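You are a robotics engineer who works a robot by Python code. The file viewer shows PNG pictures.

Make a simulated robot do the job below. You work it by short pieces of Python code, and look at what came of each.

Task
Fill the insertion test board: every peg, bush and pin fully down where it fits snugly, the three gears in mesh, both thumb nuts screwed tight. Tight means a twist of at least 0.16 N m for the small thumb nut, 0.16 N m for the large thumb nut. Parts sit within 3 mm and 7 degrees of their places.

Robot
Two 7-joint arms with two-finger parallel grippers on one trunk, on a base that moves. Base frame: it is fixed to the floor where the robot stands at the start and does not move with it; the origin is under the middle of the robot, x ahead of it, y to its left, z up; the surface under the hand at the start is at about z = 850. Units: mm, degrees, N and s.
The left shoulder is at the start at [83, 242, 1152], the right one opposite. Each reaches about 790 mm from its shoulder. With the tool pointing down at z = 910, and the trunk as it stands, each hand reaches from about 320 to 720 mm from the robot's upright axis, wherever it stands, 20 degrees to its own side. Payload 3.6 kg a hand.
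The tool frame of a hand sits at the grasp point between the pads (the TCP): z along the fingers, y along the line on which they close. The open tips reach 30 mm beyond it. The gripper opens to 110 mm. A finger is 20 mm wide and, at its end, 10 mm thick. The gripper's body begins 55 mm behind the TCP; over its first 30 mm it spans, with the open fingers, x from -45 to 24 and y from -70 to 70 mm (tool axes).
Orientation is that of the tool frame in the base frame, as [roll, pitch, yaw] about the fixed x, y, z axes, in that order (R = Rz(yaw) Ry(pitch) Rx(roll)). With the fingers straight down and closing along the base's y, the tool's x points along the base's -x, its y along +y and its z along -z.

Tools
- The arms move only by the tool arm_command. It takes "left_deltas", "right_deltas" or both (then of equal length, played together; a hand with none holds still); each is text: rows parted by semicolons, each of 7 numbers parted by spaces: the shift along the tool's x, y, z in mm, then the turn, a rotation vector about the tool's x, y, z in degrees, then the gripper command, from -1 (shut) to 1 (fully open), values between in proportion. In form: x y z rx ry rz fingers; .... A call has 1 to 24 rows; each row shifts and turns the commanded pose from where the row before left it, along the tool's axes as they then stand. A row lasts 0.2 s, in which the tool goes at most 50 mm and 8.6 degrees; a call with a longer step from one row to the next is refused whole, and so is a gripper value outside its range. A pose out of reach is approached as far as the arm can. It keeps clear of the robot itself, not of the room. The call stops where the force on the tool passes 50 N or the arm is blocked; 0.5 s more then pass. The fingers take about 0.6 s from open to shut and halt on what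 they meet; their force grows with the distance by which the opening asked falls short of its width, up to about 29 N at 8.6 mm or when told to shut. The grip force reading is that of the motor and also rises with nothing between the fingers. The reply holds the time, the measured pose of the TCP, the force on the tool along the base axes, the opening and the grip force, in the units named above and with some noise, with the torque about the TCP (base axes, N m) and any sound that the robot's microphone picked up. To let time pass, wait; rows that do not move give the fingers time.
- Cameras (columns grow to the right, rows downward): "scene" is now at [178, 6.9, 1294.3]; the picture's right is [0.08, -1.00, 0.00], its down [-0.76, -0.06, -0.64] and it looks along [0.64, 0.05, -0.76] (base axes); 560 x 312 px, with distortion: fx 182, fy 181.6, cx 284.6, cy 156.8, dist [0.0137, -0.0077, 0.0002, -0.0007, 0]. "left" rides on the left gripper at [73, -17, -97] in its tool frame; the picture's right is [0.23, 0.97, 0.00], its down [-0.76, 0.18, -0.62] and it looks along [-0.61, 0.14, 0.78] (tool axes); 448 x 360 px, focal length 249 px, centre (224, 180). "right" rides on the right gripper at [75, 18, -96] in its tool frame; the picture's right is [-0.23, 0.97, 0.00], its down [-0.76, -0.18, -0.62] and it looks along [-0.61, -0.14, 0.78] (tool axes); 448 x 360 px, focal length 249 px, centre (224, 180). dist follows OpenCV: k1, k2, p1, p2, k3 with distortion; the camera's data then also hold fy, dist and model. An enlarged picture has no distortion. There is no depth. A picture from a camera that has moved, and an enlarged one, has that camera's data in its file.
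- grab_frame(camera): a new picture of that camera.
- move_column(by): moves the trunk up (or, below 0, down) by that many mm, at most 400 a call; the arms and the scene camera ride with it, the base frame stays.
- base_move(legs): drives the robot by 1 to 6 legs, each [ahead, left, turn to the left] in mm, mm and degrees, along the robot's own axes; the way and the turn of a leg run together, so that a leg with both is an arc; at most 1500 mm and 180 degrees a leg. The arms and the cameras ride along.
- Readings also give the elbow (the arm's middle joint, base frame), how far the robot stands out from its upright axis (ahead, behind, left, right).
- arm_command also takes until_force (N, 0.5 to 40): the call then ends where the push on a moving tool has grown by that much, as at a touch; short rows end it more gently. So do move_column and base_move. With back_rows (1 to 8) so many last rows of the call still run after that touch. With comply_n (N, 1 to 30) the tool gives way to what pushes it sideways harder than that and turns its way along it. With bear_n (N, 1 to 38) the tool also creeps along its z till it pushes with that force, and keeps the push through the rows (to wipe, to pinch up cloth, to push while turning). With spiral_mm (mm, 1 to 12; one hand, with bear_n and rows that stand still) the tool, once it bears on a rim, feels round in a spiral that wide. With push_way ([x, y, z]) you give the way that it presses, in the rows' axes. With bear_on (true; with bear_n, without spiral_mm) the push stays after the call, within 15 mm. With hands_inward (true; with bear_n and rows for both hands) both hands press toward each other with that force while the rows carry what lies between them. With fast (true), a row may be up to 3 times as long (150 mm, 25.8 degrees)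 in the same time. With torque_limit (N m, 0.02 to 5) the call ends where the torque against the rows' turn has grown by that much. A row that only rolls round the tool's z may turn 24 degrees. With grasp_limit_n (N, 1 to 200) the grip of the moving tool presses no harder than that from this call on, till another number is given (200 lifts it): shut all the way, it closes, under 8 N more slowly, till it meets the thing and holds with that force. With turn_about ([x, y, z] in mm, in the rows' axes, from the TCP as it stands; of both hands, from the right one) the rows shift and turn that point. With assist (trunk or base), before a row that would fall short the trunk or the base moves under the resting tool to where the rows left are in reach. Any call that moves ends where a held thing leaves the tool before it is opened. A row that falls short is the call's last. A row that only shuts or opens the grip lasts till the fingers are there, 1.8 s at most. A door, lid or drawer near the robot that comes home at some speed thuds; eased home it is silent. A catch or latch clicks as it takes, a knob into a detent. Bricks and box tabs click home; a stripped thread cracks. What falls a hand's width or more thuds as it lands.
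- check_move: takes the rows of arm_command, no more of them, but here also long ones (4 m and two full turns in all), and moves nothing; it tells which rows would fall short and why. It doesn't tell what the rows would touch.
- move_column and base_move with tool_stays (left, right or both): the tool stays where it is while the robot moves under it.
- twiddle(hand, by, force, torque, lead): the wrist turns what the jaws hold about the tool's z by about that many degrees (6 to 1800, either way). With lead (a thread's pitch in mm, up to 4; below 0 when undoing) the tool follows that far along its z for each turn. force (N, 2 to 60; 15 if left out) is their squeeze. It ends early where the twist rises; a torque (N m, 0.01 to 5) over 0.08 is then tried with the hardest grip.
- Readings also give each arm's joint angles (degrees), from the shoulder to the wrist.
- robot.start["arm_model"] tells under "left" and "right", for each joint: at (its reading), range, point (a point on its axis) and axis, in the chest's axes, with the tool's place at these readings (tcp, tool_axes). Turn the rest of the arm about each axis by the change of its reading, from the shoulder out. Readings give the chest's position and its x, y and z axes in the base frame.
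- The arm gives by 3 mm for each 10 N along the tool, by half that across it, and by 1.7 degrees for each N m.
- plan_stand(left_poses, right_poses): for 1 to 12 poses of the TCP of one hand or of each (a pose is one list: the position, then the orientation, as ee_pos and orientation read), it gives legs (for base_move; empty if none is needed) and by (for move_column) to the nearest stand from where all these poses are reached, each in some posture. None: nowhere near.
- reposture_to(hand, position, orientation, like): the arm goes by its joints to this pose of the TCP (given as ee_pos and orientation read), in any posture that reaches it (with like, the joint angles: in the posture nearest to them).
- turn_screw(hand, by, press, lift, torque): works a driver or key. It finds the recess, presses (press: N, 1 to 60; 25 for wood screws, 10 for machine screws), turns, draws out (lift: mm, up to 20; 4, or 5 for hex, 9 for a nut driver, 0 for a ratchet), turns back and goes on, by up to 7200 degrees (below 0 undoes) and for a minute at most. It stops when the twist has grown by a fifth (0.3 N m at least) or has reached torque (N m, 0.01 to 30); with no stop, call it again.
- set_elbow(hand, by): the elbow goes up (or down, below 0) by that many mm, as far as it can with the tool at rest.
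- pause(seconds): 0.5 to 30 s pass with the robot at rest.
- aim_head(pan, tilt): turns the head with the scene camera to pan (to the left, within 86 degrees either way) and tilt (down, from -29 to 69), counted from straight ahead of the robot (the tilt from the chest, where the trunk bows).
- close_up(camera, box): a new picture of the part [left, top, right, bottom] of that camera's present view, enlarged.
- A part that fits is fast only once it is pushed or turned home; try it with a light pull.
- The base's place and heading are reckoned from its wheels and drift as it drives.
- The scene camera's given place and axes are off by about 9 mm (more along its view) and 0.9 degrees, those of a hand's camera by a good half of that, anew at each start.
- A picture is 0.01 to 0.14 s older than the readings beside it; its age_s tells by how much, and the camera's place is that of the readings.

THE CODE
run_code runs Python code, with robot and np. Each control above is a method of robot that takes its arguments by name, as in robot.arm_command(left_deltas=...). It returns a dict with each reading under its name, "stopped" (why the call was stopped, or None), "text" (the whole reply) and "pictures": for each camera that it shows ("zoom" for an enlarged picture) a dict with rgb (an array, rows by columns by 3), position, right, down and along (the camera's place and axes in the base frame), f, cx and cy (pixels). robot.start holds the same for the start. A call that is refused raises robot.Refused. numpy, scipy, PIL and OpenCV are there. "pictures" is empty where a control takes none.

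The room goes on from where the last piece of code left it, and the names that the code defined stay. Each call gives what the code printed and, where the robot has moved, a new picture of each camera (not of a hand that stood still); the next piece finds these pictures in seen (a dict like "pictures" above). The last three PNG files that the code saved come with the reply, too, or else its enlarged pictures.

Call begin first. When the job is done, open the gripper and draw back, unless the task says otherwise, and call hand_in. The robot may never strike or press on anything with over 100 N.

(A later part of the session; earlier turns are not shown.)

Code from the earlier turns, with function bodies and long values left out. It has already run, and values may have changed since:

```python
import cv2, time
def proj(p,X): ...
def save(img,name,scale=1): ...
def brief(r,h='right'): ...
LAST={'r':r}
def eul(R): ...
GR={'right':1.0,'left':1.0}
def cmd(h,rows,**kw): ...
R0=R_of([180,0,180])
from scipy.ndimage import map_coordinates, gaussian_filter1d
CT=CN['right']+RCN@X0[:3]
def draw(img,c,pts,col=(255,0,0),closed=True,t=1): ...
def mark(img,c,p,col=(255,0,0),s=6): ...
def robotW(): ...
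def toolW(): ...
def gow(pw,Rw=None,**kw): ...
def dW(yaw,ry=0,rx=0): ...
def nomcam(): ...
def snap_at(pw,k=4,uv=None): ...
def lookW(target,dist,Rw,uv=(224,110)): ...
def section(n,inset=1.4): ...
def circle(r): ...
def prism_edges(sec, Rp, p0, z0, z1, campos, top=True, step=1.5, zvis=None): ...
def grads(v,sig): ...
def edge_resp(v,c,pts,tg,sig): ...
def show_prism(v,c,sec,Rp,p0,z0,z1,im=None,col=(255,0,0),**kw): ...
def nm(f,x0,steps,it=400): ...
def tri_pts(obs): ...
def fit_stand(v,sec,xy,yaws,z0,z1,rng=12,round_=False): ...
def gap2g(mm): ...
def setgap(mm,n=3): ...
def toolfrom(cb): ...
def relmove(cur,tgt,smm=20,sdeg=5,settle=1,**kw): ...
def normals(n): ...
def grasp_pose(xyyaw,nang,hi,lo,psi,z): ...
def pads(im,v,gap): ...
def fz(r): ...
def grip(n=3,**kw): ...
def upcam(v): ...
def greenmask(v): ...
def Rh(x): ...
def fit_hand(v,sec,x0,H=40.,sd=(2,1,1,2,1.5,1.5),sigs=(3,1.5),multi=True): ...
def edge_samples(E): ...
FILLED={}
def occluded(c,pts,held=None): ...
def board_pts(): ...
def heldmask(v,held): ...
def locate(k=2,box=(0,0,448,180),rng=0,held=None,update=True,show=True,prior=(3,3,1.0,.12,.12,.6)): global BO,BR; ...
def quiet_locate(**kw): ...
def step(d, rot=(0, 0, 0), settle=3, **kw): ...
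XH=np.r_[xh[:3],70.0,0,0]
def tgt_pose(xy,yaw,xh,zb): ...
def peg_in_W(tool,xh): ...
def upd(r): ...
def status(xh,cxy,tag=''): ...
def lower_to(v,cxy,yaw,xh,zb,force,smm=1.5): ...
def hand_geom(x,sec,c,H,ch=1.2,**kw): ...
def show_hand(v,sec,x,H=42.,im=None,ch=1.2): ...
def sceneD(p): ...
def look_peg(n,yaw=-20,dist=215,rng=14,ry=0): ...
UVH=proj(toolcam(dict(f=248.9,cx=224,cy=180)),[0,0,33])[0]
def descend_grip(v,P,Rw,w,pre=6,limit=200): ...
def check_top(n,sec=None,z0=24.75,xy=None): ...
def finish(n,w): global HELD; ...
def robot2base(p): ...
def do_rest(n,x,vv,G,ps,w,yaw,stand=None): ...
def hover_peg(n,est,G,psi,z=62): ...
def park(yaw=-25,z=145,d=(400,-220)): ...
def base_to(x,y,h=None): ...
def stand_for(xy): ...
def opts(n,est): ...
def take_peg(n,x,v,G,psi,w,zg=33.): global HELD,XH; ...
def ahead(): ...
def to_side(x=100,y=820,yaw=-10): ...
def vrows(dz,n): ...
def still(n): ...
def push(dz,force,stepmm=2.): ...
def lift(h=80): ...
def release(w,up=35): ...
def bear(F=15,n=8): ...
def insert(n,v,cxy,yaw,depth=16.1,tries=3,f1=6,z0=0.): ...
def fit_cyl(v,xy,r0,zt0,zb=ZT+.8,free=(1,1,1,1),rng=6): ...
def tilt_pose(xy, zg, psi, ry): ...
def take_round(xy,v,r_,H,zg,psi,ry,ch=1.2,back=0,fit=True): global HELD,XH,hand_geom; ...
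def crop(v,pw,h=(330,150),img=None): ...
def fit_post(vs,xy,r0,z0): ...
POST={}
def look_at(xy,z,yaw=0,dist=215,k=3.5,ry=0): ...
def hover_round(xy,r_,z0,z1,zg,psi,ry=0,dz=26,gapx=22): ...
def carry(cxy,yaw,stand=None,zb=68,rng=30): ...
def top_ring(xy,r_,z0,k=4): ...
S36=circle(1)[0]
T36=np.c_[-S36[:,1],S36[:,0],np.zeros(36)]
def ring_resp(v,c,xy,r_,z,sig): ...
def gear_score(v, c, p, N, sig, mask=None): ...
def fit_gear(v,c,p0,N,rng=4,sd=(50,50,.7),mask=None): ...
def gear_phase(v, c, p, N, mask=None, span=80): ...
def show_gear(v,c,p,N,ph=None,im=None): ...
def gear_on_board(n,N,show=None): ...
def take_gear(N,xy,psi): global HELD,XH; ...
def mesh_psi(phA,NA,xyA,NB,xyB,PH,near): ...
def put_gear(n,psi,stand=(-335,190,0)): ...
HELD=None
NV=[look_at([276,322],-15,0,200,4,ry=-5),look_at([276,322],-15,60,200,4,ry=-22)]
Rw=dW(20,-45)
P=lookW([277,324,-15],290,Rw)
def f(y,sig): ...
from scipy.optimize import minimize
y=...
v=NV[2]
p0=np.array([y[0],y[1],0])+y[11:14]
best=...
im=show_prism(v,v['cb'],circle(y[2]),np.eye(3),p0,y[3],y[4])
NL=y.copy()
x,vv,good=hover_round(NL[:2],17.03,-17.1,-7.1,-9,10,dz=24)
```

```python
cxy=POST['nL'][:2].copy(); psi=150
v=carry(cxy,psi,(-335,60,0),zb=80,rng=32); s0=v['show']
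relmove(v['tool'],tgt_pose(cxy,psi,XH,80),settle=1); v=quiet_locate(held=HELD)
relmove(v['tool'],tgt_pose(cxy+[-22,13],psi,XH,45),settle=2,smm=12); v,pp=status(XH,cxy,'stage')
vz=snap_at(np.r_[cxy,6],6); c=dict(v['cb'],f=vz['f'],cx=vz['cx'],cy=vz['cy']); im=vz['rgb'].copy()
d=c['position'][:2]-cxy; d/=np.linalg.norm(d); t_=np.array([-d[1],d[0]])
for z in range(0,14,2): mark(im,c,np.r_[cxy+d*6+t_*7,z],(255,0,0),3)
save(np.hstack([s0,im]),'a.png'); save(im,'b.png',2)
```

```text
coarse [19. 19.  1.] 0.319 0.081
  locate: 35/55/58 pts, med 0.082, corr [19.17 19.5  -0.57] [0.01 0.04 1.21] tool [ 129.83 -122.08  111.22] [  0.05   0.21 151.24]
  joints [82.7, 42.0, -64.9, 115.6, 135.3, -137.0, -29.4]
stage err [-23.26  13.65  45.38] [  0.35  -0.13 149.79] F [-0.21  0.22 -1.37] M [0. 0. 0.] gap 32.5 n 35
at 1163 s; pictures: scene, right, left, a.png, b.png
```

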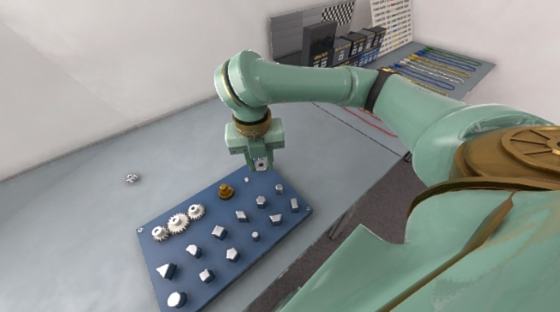

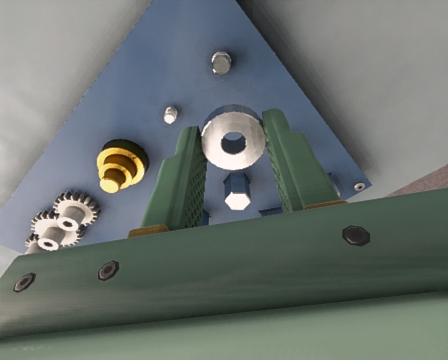

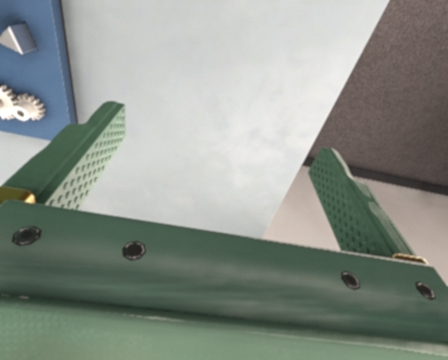

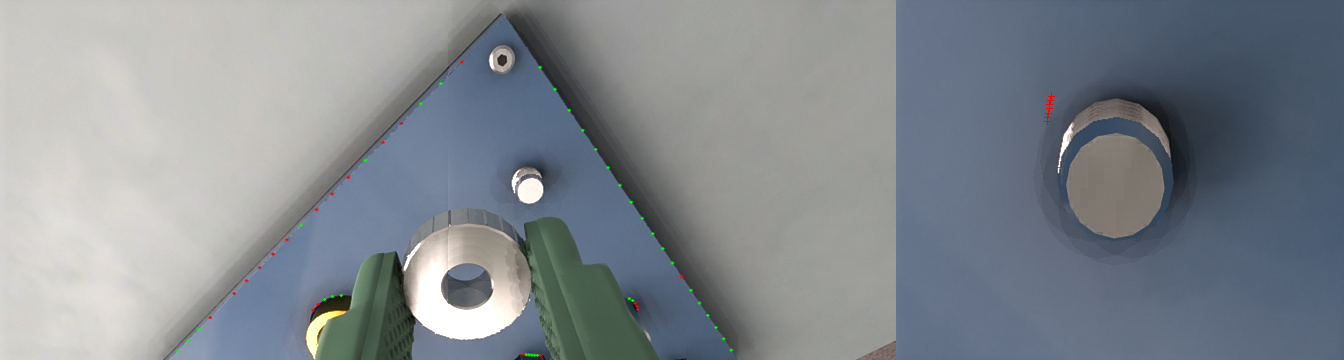

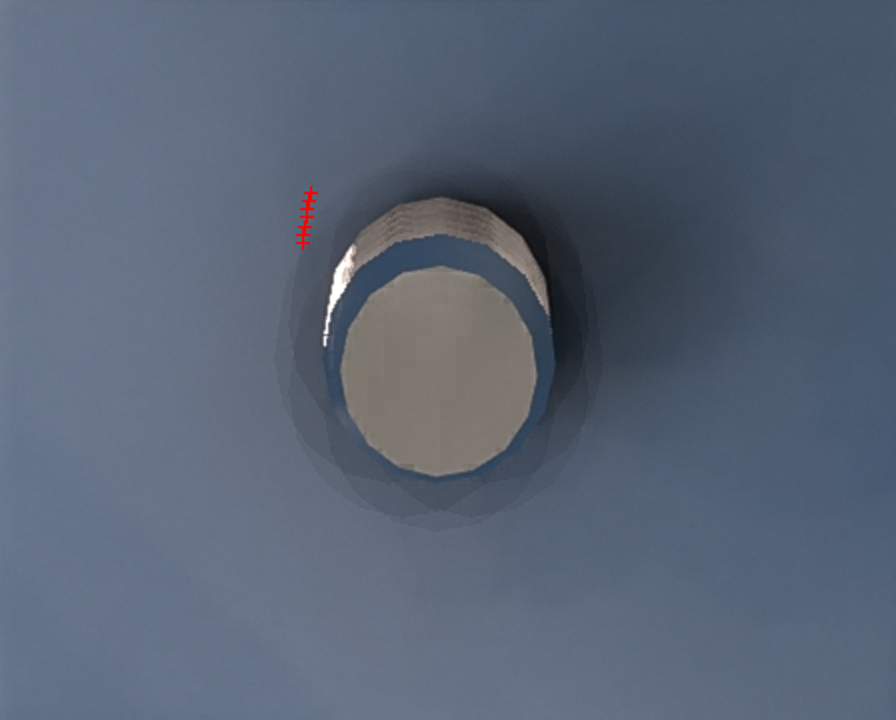

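```python
psi=85
relmove(v['tool'],tgt_pose(cxy,psi,XH,45),settle=2,smm=12,sdeg=8); v=locate(held=HELD); s0=v['show']
vz=snap_at(np.r_[cxy,10],5); c=dict(v['cb'],f=vz['f'],cx=vz['cx'],cy=vz['cy'])
yy,e=nm(lambda y:-ring_resp(vz,c,y[:2],5.1,12,1.5),cxy,[.3,.3]); print('stud top seen at',yy-cxy,e)
relmove(v['tool'],tgt_pose(cxy,psi,XH,16),settle=2,smm=10); v,pp=status(XH,cxy,'hover')
r=lower_to(v,cxy,psi,XH,2,4,smm=1); v,pp=status(XH,cxy,'on')
save(np.vstack([np.hstack([s0,vz['rgb']]),np.hstack([v['show'],snap_at(None,3,uv=UVH)['rgb']])]),'a.png')
```

```text
locate: 71/80/92 pts, med 0.062, corr [-0.2  -0.86  0.15] [-0.05 -0.03  0.17] tool [ 109.74 -142.76   79.27] [ 0.04  0.08 85.17]
stud top seen at [0.18 0.05] -0.16607615132471903
hover err [ 0.26  0.48 16.09] [-0.06 -0.2  84.85] F [ 0.07  0.36 -1.07] M [-0.03  0.    0.  ] gap 32.5 n 38 
on err [-0.05  0.49  7.41] [-0.31 -0.21 84.72] F [ 1.15  2.17 -0.4 ] M [ 0.06 -0.03  0.01] gap 32.5 n 36 STOP
at 1169 s; pictures: scene, right, a.png
```

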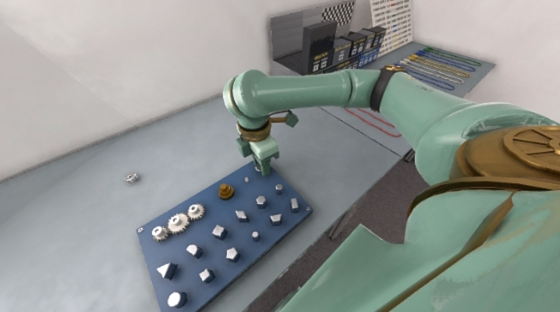

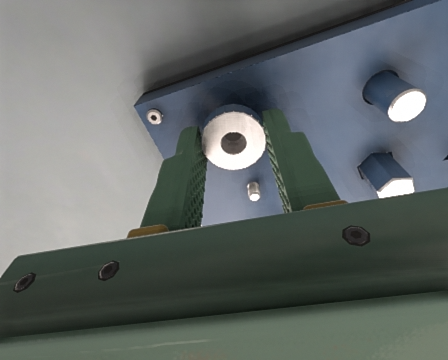

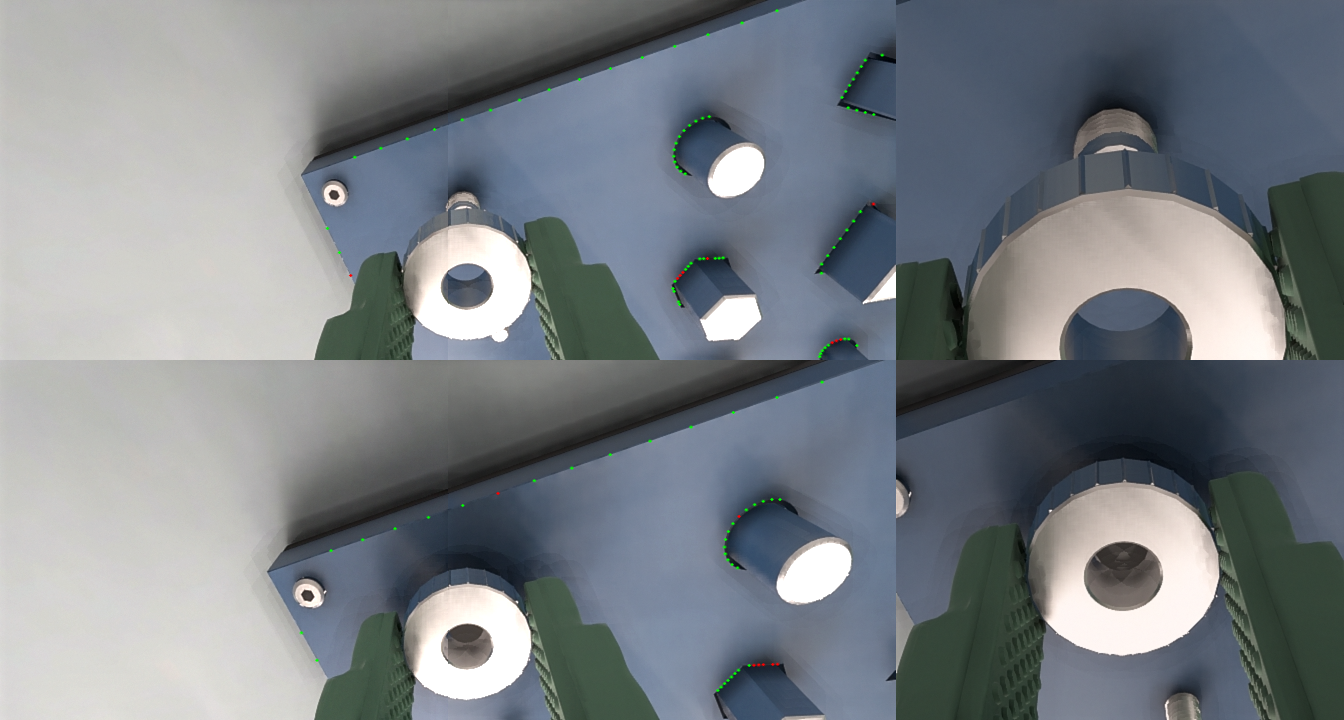

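```python
def roll(deg,per=12,**kw):
    n=int(np.ceil(abs(deg)/per)); r=cmd('right',[[0,0,0,0,0,deg/n,GR['right']]]*n+still(2),**kw)
    print('roll',deg,'stop',r['stopped'],'tool',toolW()[0],round(eul(toolW()[1]@R0.T)[2],1),'F',fz(r),'M',r['right_moment'],'gap',r['right_finger_gap'],'q7',r['right_joint angles'][6]); return r
r=cmd('right',still(5),bear_n=4); v,pp=status(XH,cxy,'bear')
r=roll(60,bear_n=4,torque_limit=.15); v,pp=status(XH,cxy,'60')
if not r['stopped']:
    r=roll(50,bear_n=4,torque_limit=.15); v,pp=status(XH,cxy,'110')
save(np.hstack([v['show'],snap_at(None,3,uv=UVH)['rgb']]),'a.png')
```

```text
bear err [-0.09  0.47  7.43] [-0.31 -0.2  84.7 ] F [0.66 2.03 3.37] M [0.03 0.06 0.01] gap 32.5 n 38 
roll 60 stop None tool [ 111.52 -141.34   42.05] 25.0 F [2.67, 0.13, 3.57] M [0.02, 0.0, 0.06] gap 32.5 q7 80.9
60 err [-2.28  0.37  9.77] [-0.03 -0.28 24.79] F [2.1  1.66 3.57] M [0.02 0.01 0.06] gap 32.5 n 11 
roll 50 stop None tool [ 110.6  -142.12   40.65] -24.9 F [2.1, -1.54, 2.79] M [0.02, 0.02, 0.01] gap 32.5 q7 129.1
110 err [ 0.21 -0.13  7.21] [ -0.14  -0.45 -25.16] F [ 2.6  -0.04  2.79] M [0.   0.03 0.01] gap 32.5 n 16
at 1173 s; pictures: scene, right, a.png
```

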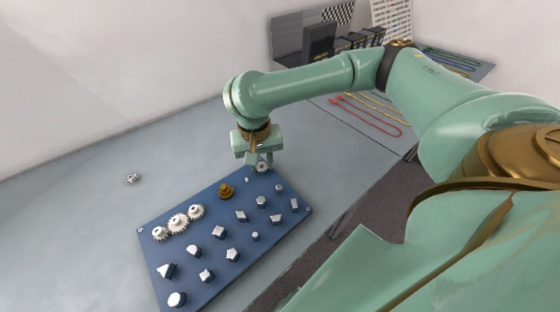

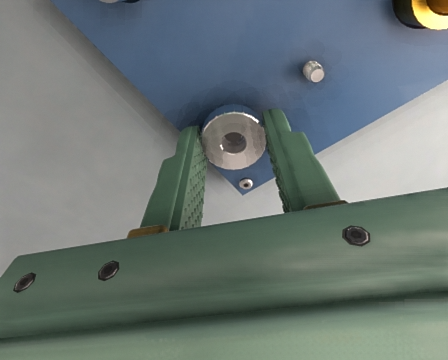

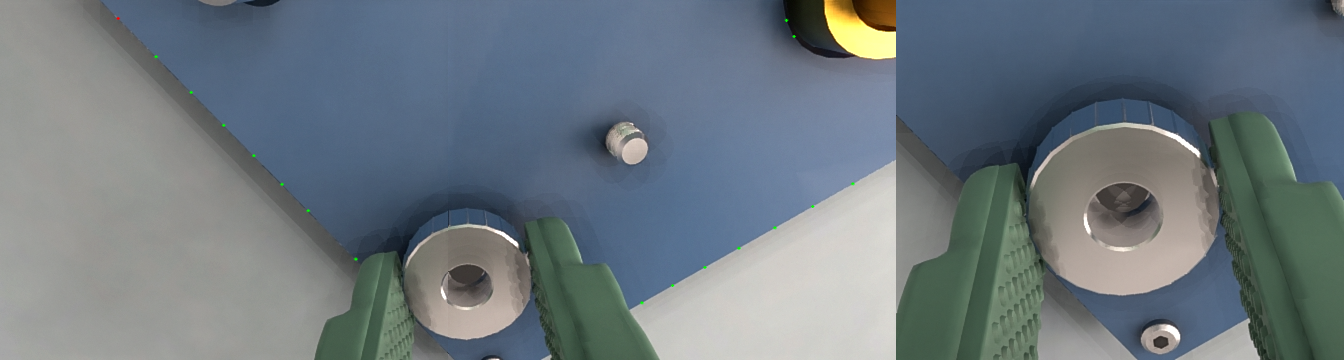

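```python
def nut_z(cxy,r_,z0,z1,zguess,tag=''):
    v=quiet_locate(held=(np.array([0,0,-34.,0,0,0]),r_,16),update=False); vz=snap_at(np.r_[cxy,zguess+10],3); c=dict(v['cb'],f=vz['f'],cx=vz['cx'],cy=vz['cy']); gm=greenmask(vz)
    def f(y,sig):
        pts,tg,kd=prism_edges(circle(r_),np.eye(3),y,z0,z1,c['position']); rr=edge_resp(vz,c,pts,tg,sig); uv=proj(c,pts).astype(int)
        rr[gm[np.clip(uv[:,1],0,359),np.clip(uv[:,0],0,447)]>0]=.15
        return -rr.mean()+.002*np.sum((y[:2]-cxy)**2)/.04
    outs=[]
    for z in np.arange(-1,9,1.5):
        y=np.r_[cxy,z]
        for sig in(3,1.5): y,e=nm(lambda y:f(y,sig),y,[.2,.2,.5],150)
        outs.append((e,y))
    e,y=min(outs,key=lambda t:t[0]); print(tag,'nut',y-np.r_[cxy,0],round(e,3),'tool',v['tool'][0]-np.r_[cxy,0],eul(v['tool'][1]@R0.T),'n',v['n'])
    return y,v,show_prism(vz,c,circle(r_),np.eye(3),y,z0,z1)
setgap(42); HELD=None; roll(-110,per=15)
y1,v,im1=nut_z(cxy,17.03,4.9,14.9,7)
relmove(v['tool'],(np.r_[cxy,y1[2]+34.5],dW(85)),settle=2)
r=upd(robot.twiddle(hand='right',by=360,force=15,lead=1.75)); print(r['text'][-400:]); brief(r); print(r['right_joint angles'],eul(toolW()[1]@R0.T))
GR['right']=gap2g(r['right_finger_gap'])
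save(np.hstack([im1,snap_at(None,3,uv=UVH)['rgb']]),'a.png')
```

```text
roll -110 stop None tool [ 110.35 -141.94   40.05] 85.3 F [0.21, 0.05, 0.18] M [0.02, -0.01, -0.02] gap 41.7 q7 22.6
 nut [-0.04  0.32  6.49] -0.385 tool [ 0.22 -0.63 39.64] [-0.36 -0.   85.18] n 39
  [t=1203.8] {'fingers rolled': 360.0, 'strokes': 4}
9.7, -85.6, 119.4, 116.3, -109.2, 20.5]
right_elbow: [-159.8, -354.7, 1111.1]
trunk travel left (down, up): [-272.0, 491.0]
robot x, y, heading: [-142.0, 195.1, -35.1]
stands out: [487.0, 316.0, 600.0, 525.0]
chest position: [-89.9, 158.3, 1158.2]
chest axes: [[0.8045, -0.568, -0.1739], [0.5767, 0.8169, 0.0], [0.1421, -0.1003, 0.9848]]
head pan, tilt: [-40.1, 50.0]
fingers rolled: 360.0
strokes: 4
t 1203.8 stop None right pos [91.7, -215.9, 912.4] ori [179.4, -0.1, -131.0] F [0.1, -0.1, -0.2] M [0.0, 0.01, -0.02] gap 51.5 gf 0.1 base [-142.0, 195.1, -35.1]
[87.6, 49.7, -85.6, 119.4, 116.3, -109.2, 20.5] [ 0.6   0.1  84.48]
at 1204 s; pictures: scene, right, a.png
```

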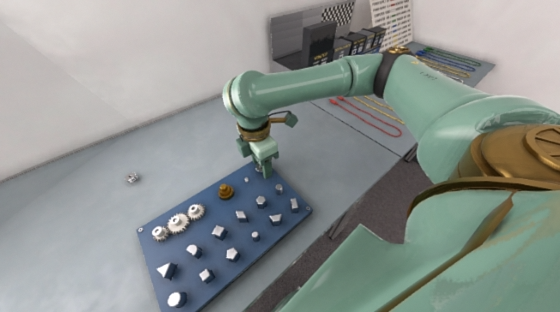

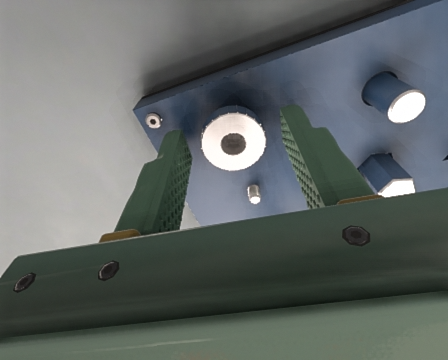

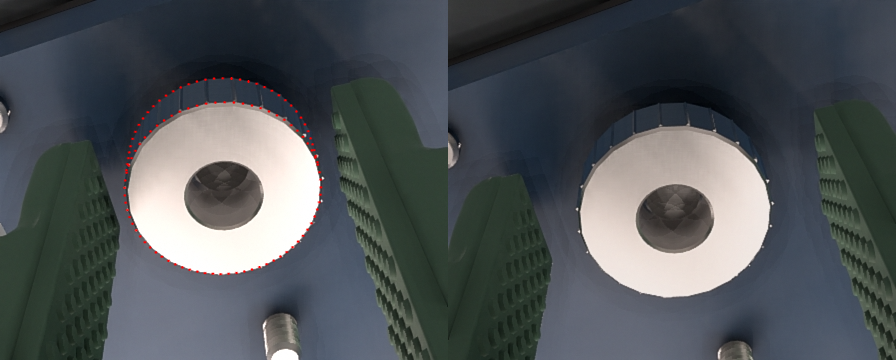

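```python
y2,v,im2=nut_z(cxy,17.03,4.9,14.9,5); save(im2,'a.png',1.5)
```

```text
nut [-0.08  0.61  4.18] -0.378 tool [-0.13 -0.45 39.76] [ 0.46  0.18 84.28] n 33
at 1204 s; pictures: a.png
```

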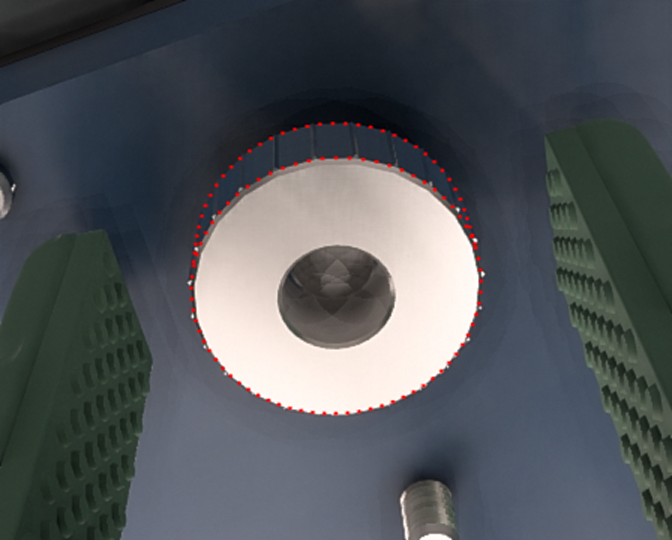

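```python
relmove(v['tool'],(np.r_[cxy+[0,.3],y2[2]+34.8],dW(85)),settle=2)
r=upd(robot.twiddle(hand='right',by=1300,force=15,lead=1.75,torque=0.3)); print(r['text'][-300:]); brief(r); print(r['right_joint angles'],eul(toolW()[1]@R0.T))
GR['right']=gap2g(r['right_finger_gap'])
y3,v,im2=nut_z(cxy,17.03,4.9,14.9,2); save(im2,'a.png',1.5)
```

```text
[t=1273.2] {'fingers rolled': 987.0, 'strokes': 8}
-35.1]
stands out: [481.0, 316.0, 600.0, 526.0]
chest position: [-89.9, 158.3, 1158.2]
chest axes: [[0.8045, -0.568, -0.1739], [0.5767, 0.8169, 0.0], [0.1421, -0.1003, 0.9848]]
head pan, tilt: [-40.1, 50.0]
fingers rolled: 987.0
strokes: 8
stopped: the twist at the wrist rose to the torque asked for
t 1273.2 stop the twist at the wrist rose to the torque asked for right pos [91.1, -216.3, 906.4] ori [-180.0, 0.2, 137.5] F [0.8, 0.5, -0.4] M [0.01, 0.03, -0.04] gap 51.2 gf 0.0 base [-142.0, 195.1, -35.1]
[101.0, 49.1, -102.8, 119.8, 112.9, -94.8, 107.1] [-0.   -0.2  -7.02]
 nut [-0.4   0.8   1.31] -0.364 tool [-1.57  0.94 36.88] [-0.35  1.51 -7.66] n 14
at 1273 s; pictures: scene, right, a.png
```

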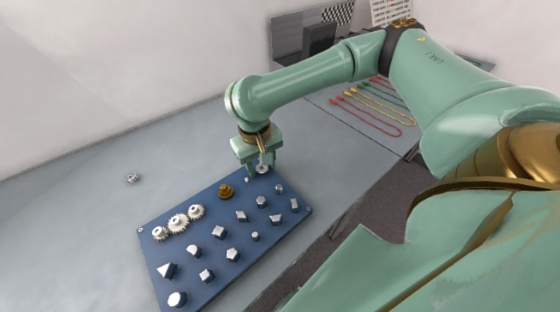

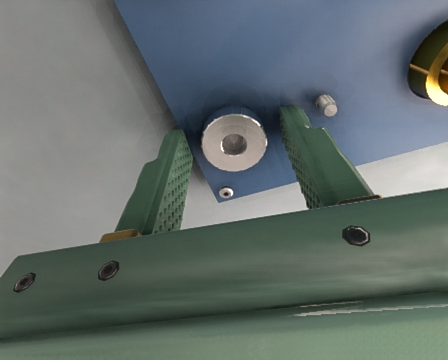

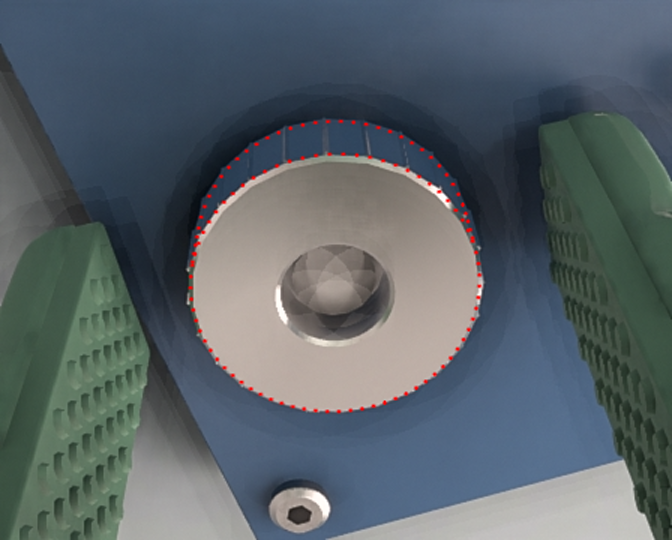

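```python
setgap(43); roll(-92,per=15)
y3,v,im2=nut_z(cxy,17.03,4.9,14.9,0)
relmove(v['tool'],(np.r_[cxy+[0,.3],35.0],dW(85)),settle=2)
r=grip(4,grasp_limit_n=200)
def twist_test(limit=.3,stepdeg=.5,n=14):
    m0=np.mean([upd(robot.pause(seconds=.5))['right_moment'][2] for _ in range(3)]); out=[]
    for i in range(n):
        r=cmd('right',[[0,0,0,0,0,stepdeg,-1]]+still(2)); m=np.mean([r['right_moment'][2],upd(robot.pause(seconds=.5))['right_moment'][2]]); out.append((round(eul(toolW()[1]@R0.T)[2],1),round(m,3)))
        if m>=limit: break
    print('m0',round(m0,3),out,'F',fz(LAST['r'])); return m
m=twist_test()
setgap(43); save(np.hstack([im2,snap_at(np.r_[cxy,10],3)['rgb']]),'a.png',1.4)
```

```text
roll -92 stop None tool [ 110.16 -142.19   33.85] 85.2 F [-0.32, -0.29, 0.32] M [0.01, 0.0, 0.02] gap 43.4 q7 17.6
 nut [-0.02  0.47 -0.27] -0.437 tool [ 0.11  0.46 33.97] [-0.31 -0.   85.08] n 35
grip gap 33.1 gf 28.8 F [-0.15, -1.66, 0.21] M [0.0, -0.02, 0.0]
m0 -0.007 [(np.float64(84.9), np.float64(0.145)), (np.float64(84.2), np.float64(0.215)), (np.float64(84.1), np.float64(0.21)), (np.float64(83.4), np.float64(0.24)), (np.float64(82.9), np.float64(0.265)), (np.float64(82.4), np.float64(0.285)), (np.float64(81.8), np.float64(0.26)), (np.float64(81.3), np.float64(0.27)), (np.float64(80.7), np.float64(0.285)), (np.float64(80.2), np.float64(0.305))] F [2.15, 1.05, -0.21]
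at 1293 s; pictures: scene, right, a.png
```

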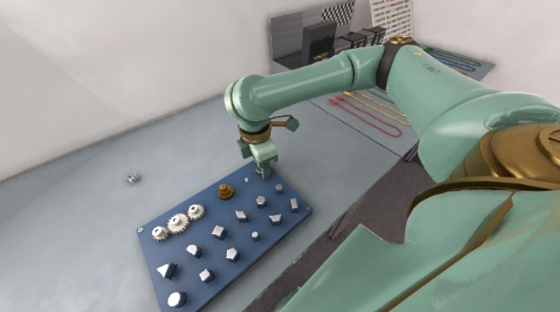

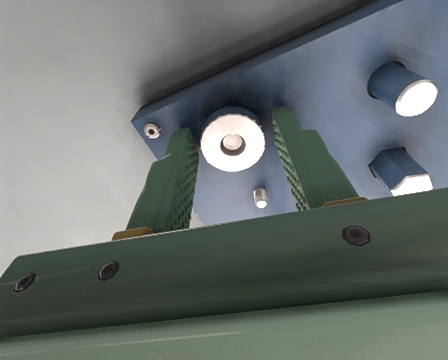

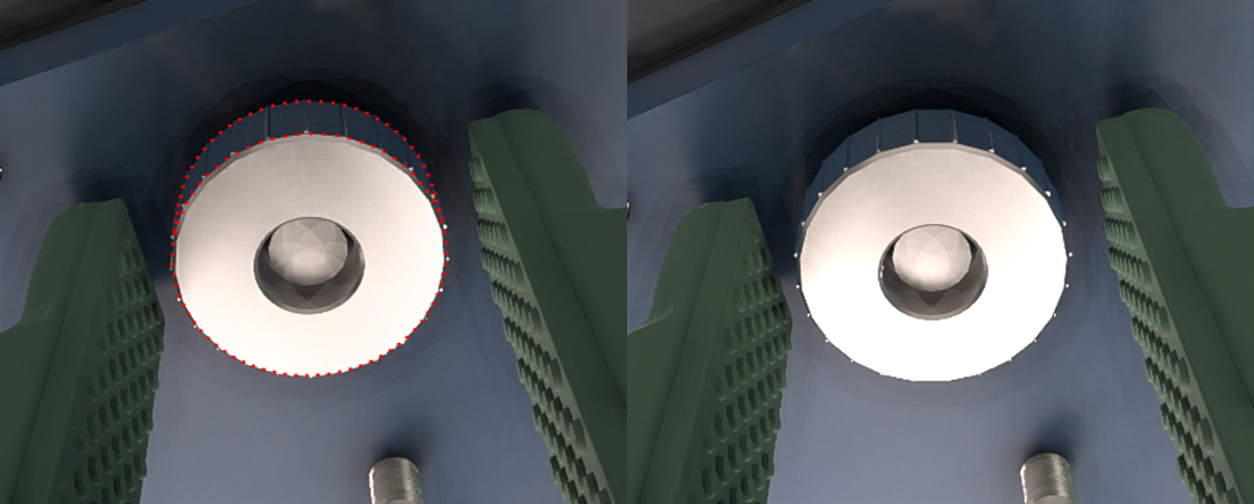

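```python
FILLED['nutL']=(POST['nL'][:2],18,16)
cmd('right',vrows(10,2)+vrows(60,3)+still(1)); gow(np.r_[toolW()[0][:2],150]); gow(np.r_[toolW()[0][:2],150],dW(0)); setgap(70); to_side(20,820,0)
NV=[look_at([335,152],-15,0,200,4,ry=-5),look_at([335,152],-15,50,200,4,ry=-22)]; ims=[]; ys=[]
for v in NV:
    y,e=min([fit_cyl(v,[335,152],r_,zt,zb=-18,rng=16) for r_,zt in((12,-9),(13,-9))],key=lambda t:t[1]); print(y,e); ys.append(y)
    ims.append(show_prism(v,v['cb'],circle(y[2]),np.eye(3),np.r_[y[:2],0],-18,y[3]))
Rw=dW(20,-42); P=lookW(np.r_[ys[0][:2],-15],250,Rw); print(P,P+Rw@CT,P+Rw@[10,0,30])
gow(np.r_[P[:2],140],Rw); gow(P+[0,0,15],Rw,smm=20); upd(robot.pause(seconds=.5)); v=snap_at(np.r_[ys[0][:2],-15],6); NV.append(v)
save(np.hstack(ims+[v['rgb']]),'a.png')
```

```text
[331.31 144.21  12.91  -7.68] -0.2948927585627235
[330.89 145.19  12.91  -7.8 ] -0.27265888853240805
[222.21 116.44  67.73] [114.31  87.57  95.46] [234.09 120.77  38.75]
at 1323 s; pictures: scene, right, left, a.png
```

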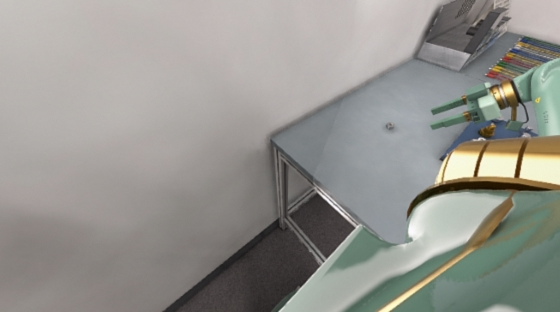

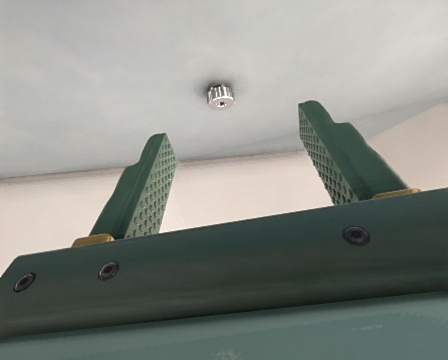

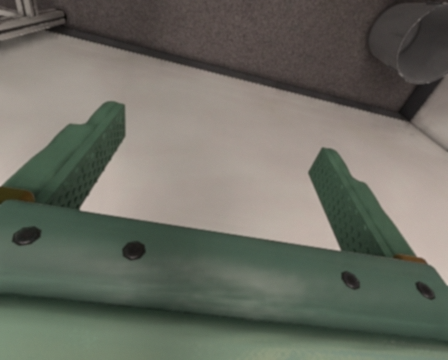

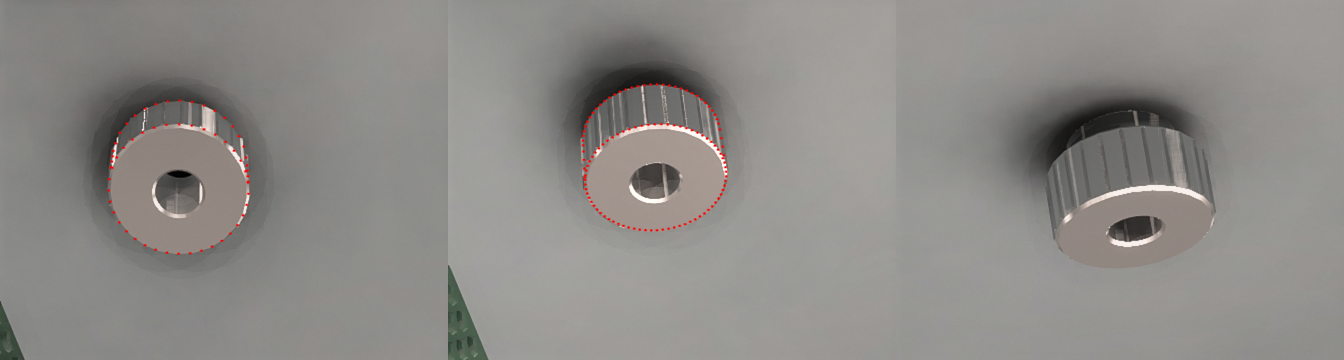

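```python
gow(toolW()[0]+[0,0,60]); gow([310,145,120],dW(0))
x,vv,good=hover_round(np.array([330.8,144.3]),12.87,-17.1,-7.1,-9,0,dz=24)
if not good: save(vv['show'],'a.png',1.4); raise RuntimeError('nut not where expected')
vh,xh,x0=take_round(x,vv,12.87,19.8,-9,0,0,ch=4.9); save(np.hstack([vv['show'],vh['show']]),'a.png',1.4)
```

```text
hover [331.72 143.95   1.26] -0.298 True 409.8636994176218
grip gap 24.5 gf 29.1 F [0.0, 0.0, 0.51] M [0.01, 0.0, 0.01]
in hand [  0.     0.25 -34.3    0.     0.     0.  ] -> [  0.61   0.29 -34.84  -0.     0.13   0.18] -0.193 gap 24.5
at 1338 s; pictures: scene, right, a.png
```

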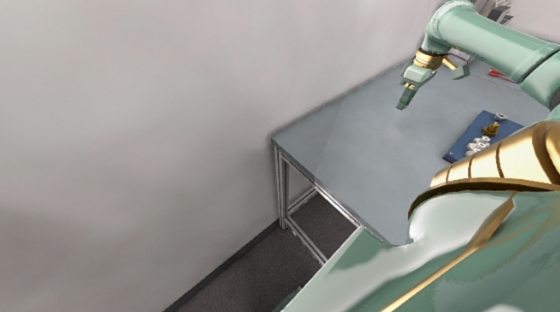

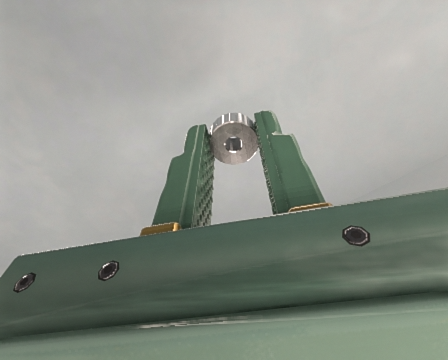

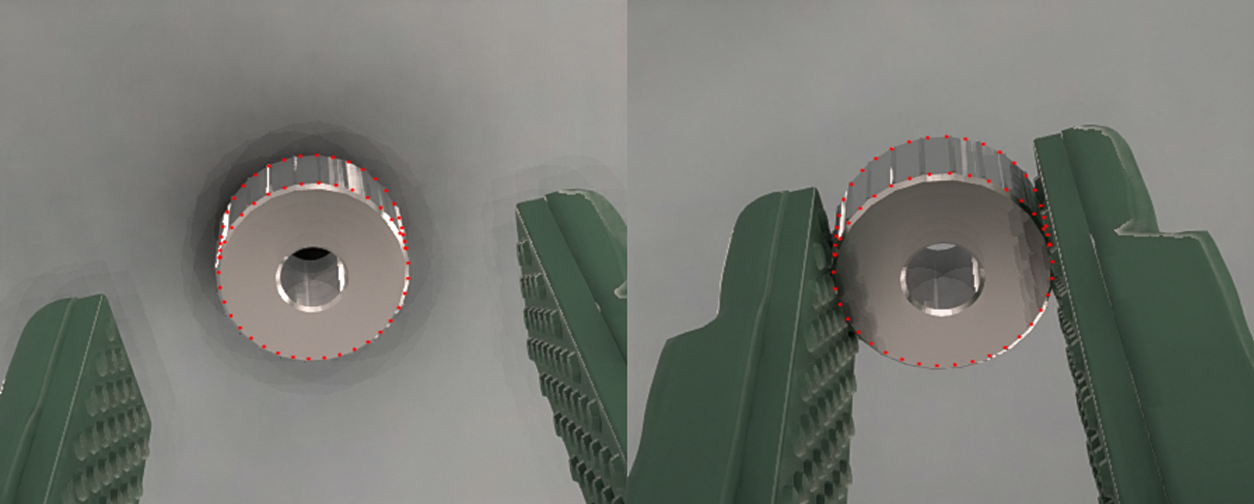

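```python
cxy=POST['nS'][:2].copy(); psi=90
v=carry(cxy,psi,(-335,100,0),zb=85,rng=32); s0=v['show']; save(s0,'a.png')
if v['n']<35: raise RuntimeError('poor fix')
relmove(v['tool'],tgt_pose(cxy,psi,XH,85),settle=1); v=quiet_locate(held=HELD)
relmove(v['tool'],tgt_pose(cxy,psi,XH,40),settle=2,smm=12); v,pp=status(XH,cxy,'stage')
relmove(v['tool'],tgt_pose(cxy,psi,XH,15.5),settle=2,smm=10); v,pp=status(XH,cxy,'hover')
r=lower_to(v,cxy,psi,XH,2,4,smm=1); v,pp=status(XH,cxy,'on')
r=cmd('right',still(5),bear_n=4); v,pp=status(XH,cxy,'bear')
save(np.vstack([np.hstack([s0,np.zeros((360,448,3),np.uint8)]),np.hstack([v['show'],snap_at(None,3,uv=UVH)['rgb']])]),'a.png')
```

```text
coarse [17.5 17.5  1. ] 0.284 0.073
  locate: 87/97/119 pts, med 0.058, corr [18.23 16.02  0.31] [0.06 0.07 1.2 ] tool [125.39 -74.87 120.08] [-0.05 -0.28 91.4 ]
  joints [92.2, 47.3, -73.5, 117.8, 135.0, -126.9, 24.2]
stage err [ 0.49  0.42 39.79] [-0.15  0.29 90.01] F [ 0.56  0.39 -1.09] M [ 0.01  0.02 -0.01] gap 24.5 n 59 
hover err [ 0.57  0.15 16.91] [ 0.04 -0.39 90.  ] F [ 0.45  0.07 -0.8 ] M [-0.03 -0.03  0.02] gap 24.5 n 48 
on err [-0.18 -0.12  4.6 ] [ 0.17  0.29 90.01] F [-3.52  0.87 -0.5 ] M [-0.    0.07  0.01] gap 24.5 n 39 STOP
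bear err [-0.16 -0.16  4.65] [ 0.15  0.22 90.  ] F [-3.43  0.85  3.46] M [0.02 0.06 0.01] gap 24.5 n 33
at 1362 s; pictures: scene, right, left, a.png
```

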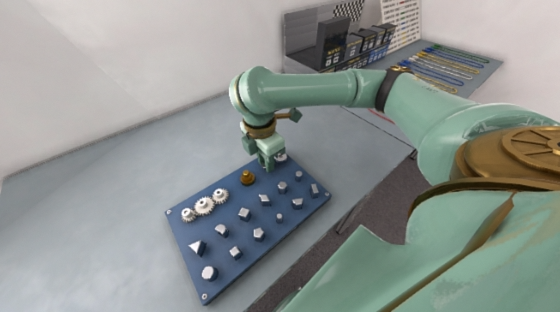

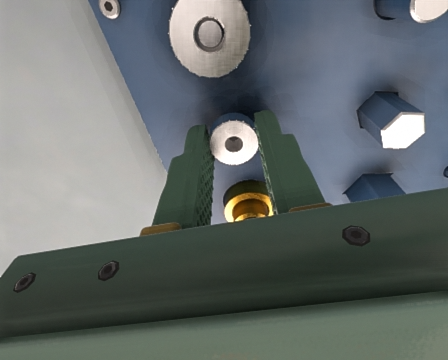

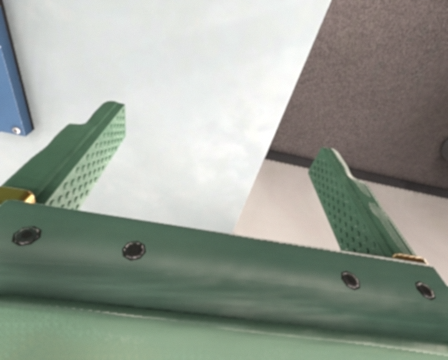

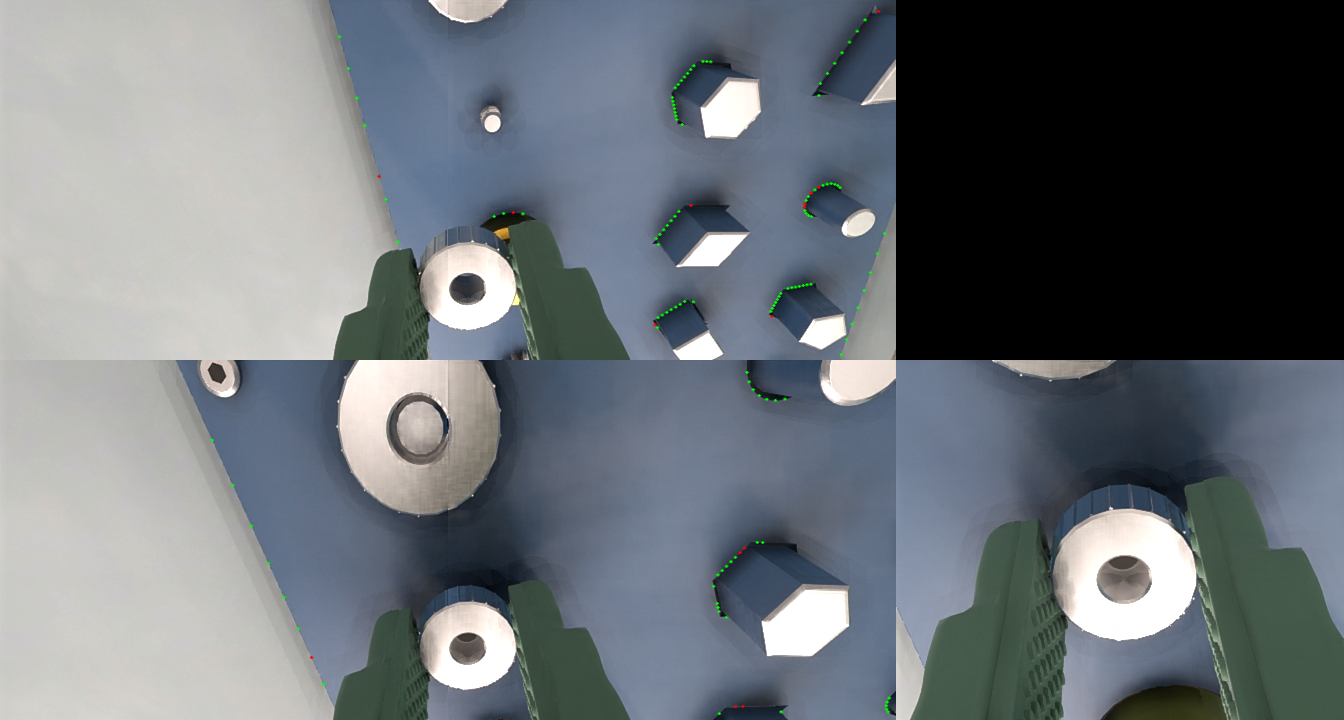

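```python
def rewind():
    setgap(33.5); a=90-eul(toolW()[1]@R0.T)[2]
    r=cmd('right',[[0,0,0,0,0,-a/10,GR['right']]]*10+still(2))
    if r['stopped']: raise RuntimeError(r['stopped'])
    y,v,im=nut_z(cxy,12.87,4.9,14.9,3); return y,v,im
def stroke(y,v,deg=130):
    relmove(v['tool'],(np.r_[cxy,max(y[2],0)+34.8],dW(90)),settle=2); r=cmd('right',[[0,0,0,0,0,0,-1]]*3)
    return roll(deg,per=10,bear_n=3,torque_limit=.15)
HELD=None
r=roll(130,per=10,bear_n=4,torque_limit=.15); total=130
y,v,im=rewind()
for k in range(3):
    if r['stopped']: break
    r=stroke(y,v); total+=130; y,v,im=rewind()
print(total); save(im,'a.png',1.3)
```

```text
roll 130 stop None tool [109.33 -91.78  38.93] -39.8 F [-2.06, 2.26, 3.56] M [0.1, 0.08, 0.02] gap 24.5 q7 142.7
 nut [-0.08  0.04  4.13] -0.366 tool [ 1.53 -0.74 36.24] [ 0.22  0.24 89.96] n 31
roll 130 stop None tool [108.58 -92.96  39.23] -40.3 F [-0.7, -2.83, 2.78] M [0.01, 0.0, 0.03] gap 24.9 q7 142.8
 nut [-0.07  0.01  3.84] -0.37 tool [-0.39 -0.23 37.74] [-0.29 -0.02 90.52] n 35
roll 130 stop None tool [109.06 -93.1   39.53] -40.5 F [-1.84, 0.57, 2.4] M [0.0, 0.01, 0.01] gap 24.8 q7 141.9
 nut [-0.03 -0.04  3.4 ] -0.368 tool [-0.1  -0.67 37.13] [ 0.15 -0.2  90.52] n 29
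roll 130 stop None tool [109.86 -93.01  38.23] -40.1 F [-1.81, 1.23, 2.11] M [0.01, 0.02, 0.03] gap 24.7 q7 141.3
 nut [-0.06 -0.1   2.96] -0.395 tool [ 0.95  0.15 36.04] [ 0.04  0.19 90.06] n 26
520
at 1396 s; pictures: scene, right, a.png
```

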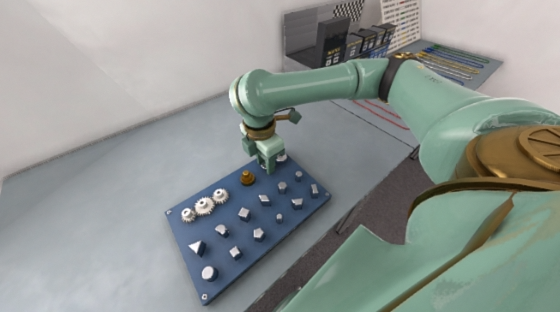

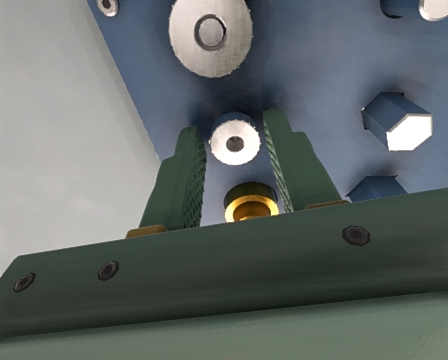

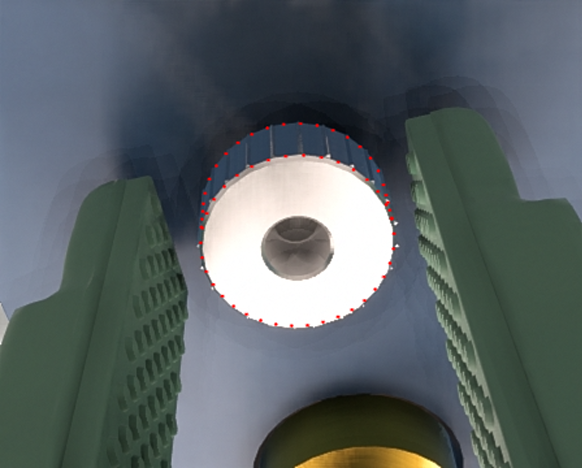

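```python
def stroke(y,v,deg=130,lim=.15):
    relmove(v['tool'],(np.r_[cxy,max(y[2],0)+35.5],dW(90)),settle=2); r=cmd('right',[[0,0,0,0,0,0,-1]]*3)
    return roll(deg,per=10,bear_n=2,torque_limit=lim)
for k in range(10):
    r=stroke(y,v); total+=130; st=r['stopped']; y,v,im=rewind()
    if st or y[2]<-.5: break
print(total,st); save(im,'a.png',1.3)
```

```text
roll 130 stop None tool [108.71 -92.12  38.73] -40.3 F [-0.18, -4.84, 1.96] M [-0.18, -0.05, 0.03] gap 24.9 q7 141.3
 nut [-0.01 -0.    2.25] -0.378 tool [-0.32 -0.31 37.75] [ 0.09 -0.01 90.77] n 30
roll 130 stop None tool [108.24 -92.34  37.33] -40.7 F [0.39, -5.46, 2.29] M [-0.21, -0.02, 0.01] gap 25.1 q7 141.0
 nut [-0.07 -0.15  2.26] -0.389 tool [ 0.07 -0.33 36.24] [-0.08 -0.17 90.81] n 29
roll 130 stop None tool [110.72 -93.49  38.43] -40.2 F [0.38, -3.75, 1.86] M [-0.12, -0.01, 0.01] gap 25.2 q7 140.5
 nut [-0.06 -0.13  1.73] -0.402 tool [ 0.52 -0.09 36.08] [-0.16  0.08 90.22] n 30
roll 130 stop None tool [109.91 -91.73  37.23] -40.3 F [0.65, -4.94, 2.04] M [-0.06, 0.01, 0.03] gap 24.9 q7 140.4
 nut [ 0.02 -0.12  1.17] -0.388 tool [-0.22  0.47 36.44] [ 0.27  0.11 90.49] n 36
roll 130 stop None tool [109.92 -92.59  36.33] -40.5 F [-1.22, -3.42, 2.52] M [-0.03, -0.02, 0.02] gap 24.8 q7 140.3
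 nut [ 0.   -0.09  0.61] -0.398 tool [ 0.46  0.17 34.75] [ 0.08 -0.18 90.  ] n 28
roll 130 stop None tool [109.72 -92.49  37.83] -39.9 F [-1.97, 0.9, 0.84] M [0.05, 0.04, -0.01] gap 24.7 q7 139.5
 nut [-0.02 -0.02  0.29] -0.402 tool [ 0.99 -0.32 35.3 ] [-0.38  0.34 90.11] n 32
roll 130 stop stopped in row 14 (right hand): the torque grew by the amount asked; the commanded pose is now the measured one tool [107.71 -92.12  35.73] -31.0 F [0.2, 0.3, 0.3] M [0.04, 0.04, -0.14] gap 24.4 q7 130.4
 nut [-0.07 -0.15 -0.15] -0.402 tool [-0.18 -0.14 35.95] [-0.02 -0.16 89.97] n 32
1430 stopped in row 14 (right hand): the torque grew by the amount asked; the commanded pose is now the measured one
at 1459 s; pictures: scene, a.png
```

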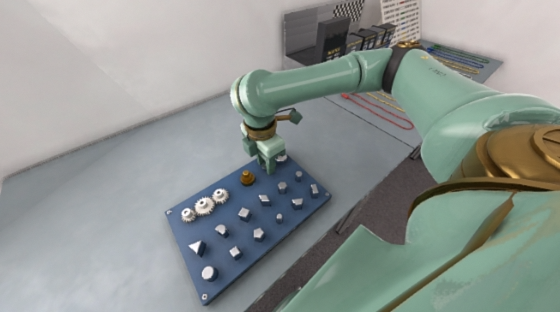

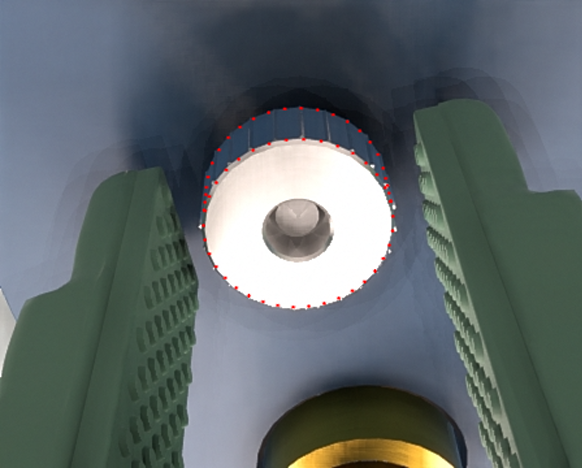

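```python
def rib_angle(cxy,r_,z0=6,z1=13.5):
    v=quiet_locate(held=(np.array([0,0,-34.,0,0,0]),r_,16),update=False); vz=snap_at(np.r_[cxy,10],5); c=dict(v['cb'],f=vz['f'],cx=vz['cx'],cy=vz['cy'])
    cd=c['position'][:2]-cxy; a=np.arctan2(cd[1],cd[0])+np.radians(np.linspace(-40,40,320)); val=0
    for z in np.linspace(z0,z1,8):
        uv=proj(c,np.c_[cxy[0]+r_*np.cos(a),cxy[1]+r_*np.sin(a),np.full(320,z)])-.5
        val=val+cv2.remap(np.log(vz['im'].mean(2)+10),uv[:,0].astype(np.float32)[None],uv[:,1].astype(np.float32)[None],cv2.INTER_LINEAR)[0]
    e=np.abs(val-gaussian_filter1d(val,12)); zc=np.sum(e*np.exp(24j*a)); return round(np.degrees(np.angle(zc))/24,1),round(abs(zc)/e.sum(),2)
print('ribs',rib_angle(cxy,12.87))
relmove(v['tool'],(np.r_[cxy,35.0],dW(90)),settle=2); r=grip(4,grasp_limit_n=200)
m=twist_test(limit=.28,stepdeg=1.5,n=20)
setgap(33.5); print('ribs',rib_angle(cxy,12.87)); save(snap_at(np.r_[cxy,10],4),'a.png')
```

```text
ribs (np.float64(-0.0), np.float64(0.52))
grip gap 24.6 gf 29.5 F [-0.5, 0.2, -0.11] M [0.01, 0.02, 0.03]
m0 0.023 [(np.float64(88.8), np.float64(0.145)), (np.float64(87.0), np.float64(0.175)), (np.float64(85.6), np.float64(0.135)), (np.float64(84.1), np.float64(0.175)), (np.float64(82.6), np.float64(0.15)), (np.float64(81.4), np.float64(0.16)), (np.float64(79.7), np.float64(0.175)), (np.float64(78.0), np.float64(0.17)), (np.float64(76.6), np.float64(0.185)), (np.float64(75.0), np.float64(0.195)), (np.float64(73.8), np.float64(0.225)), (np.float64(72.2), np.float64(0.205)), (np.float64(70.5), np.float64(0.165)), (np.float64(69.0), np.float64(0.11)), (np.float64(67.7), np.float64(0.125)), (np.float64(65.9), np.float64(0.14)), (np.float64(64.6), np.float64(0.115)), (np.float64(63.0), np.float64(0.16)), (np.float64(61.5), np.float64(0.145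)), (np.float64(60.2), np.float64(0.18))] F [1.01, 1.01, 0.74]
ribs (np.float64(-6.7), np.float64(0.55))
at 1487 s; pictures: scene, right, a.png
```

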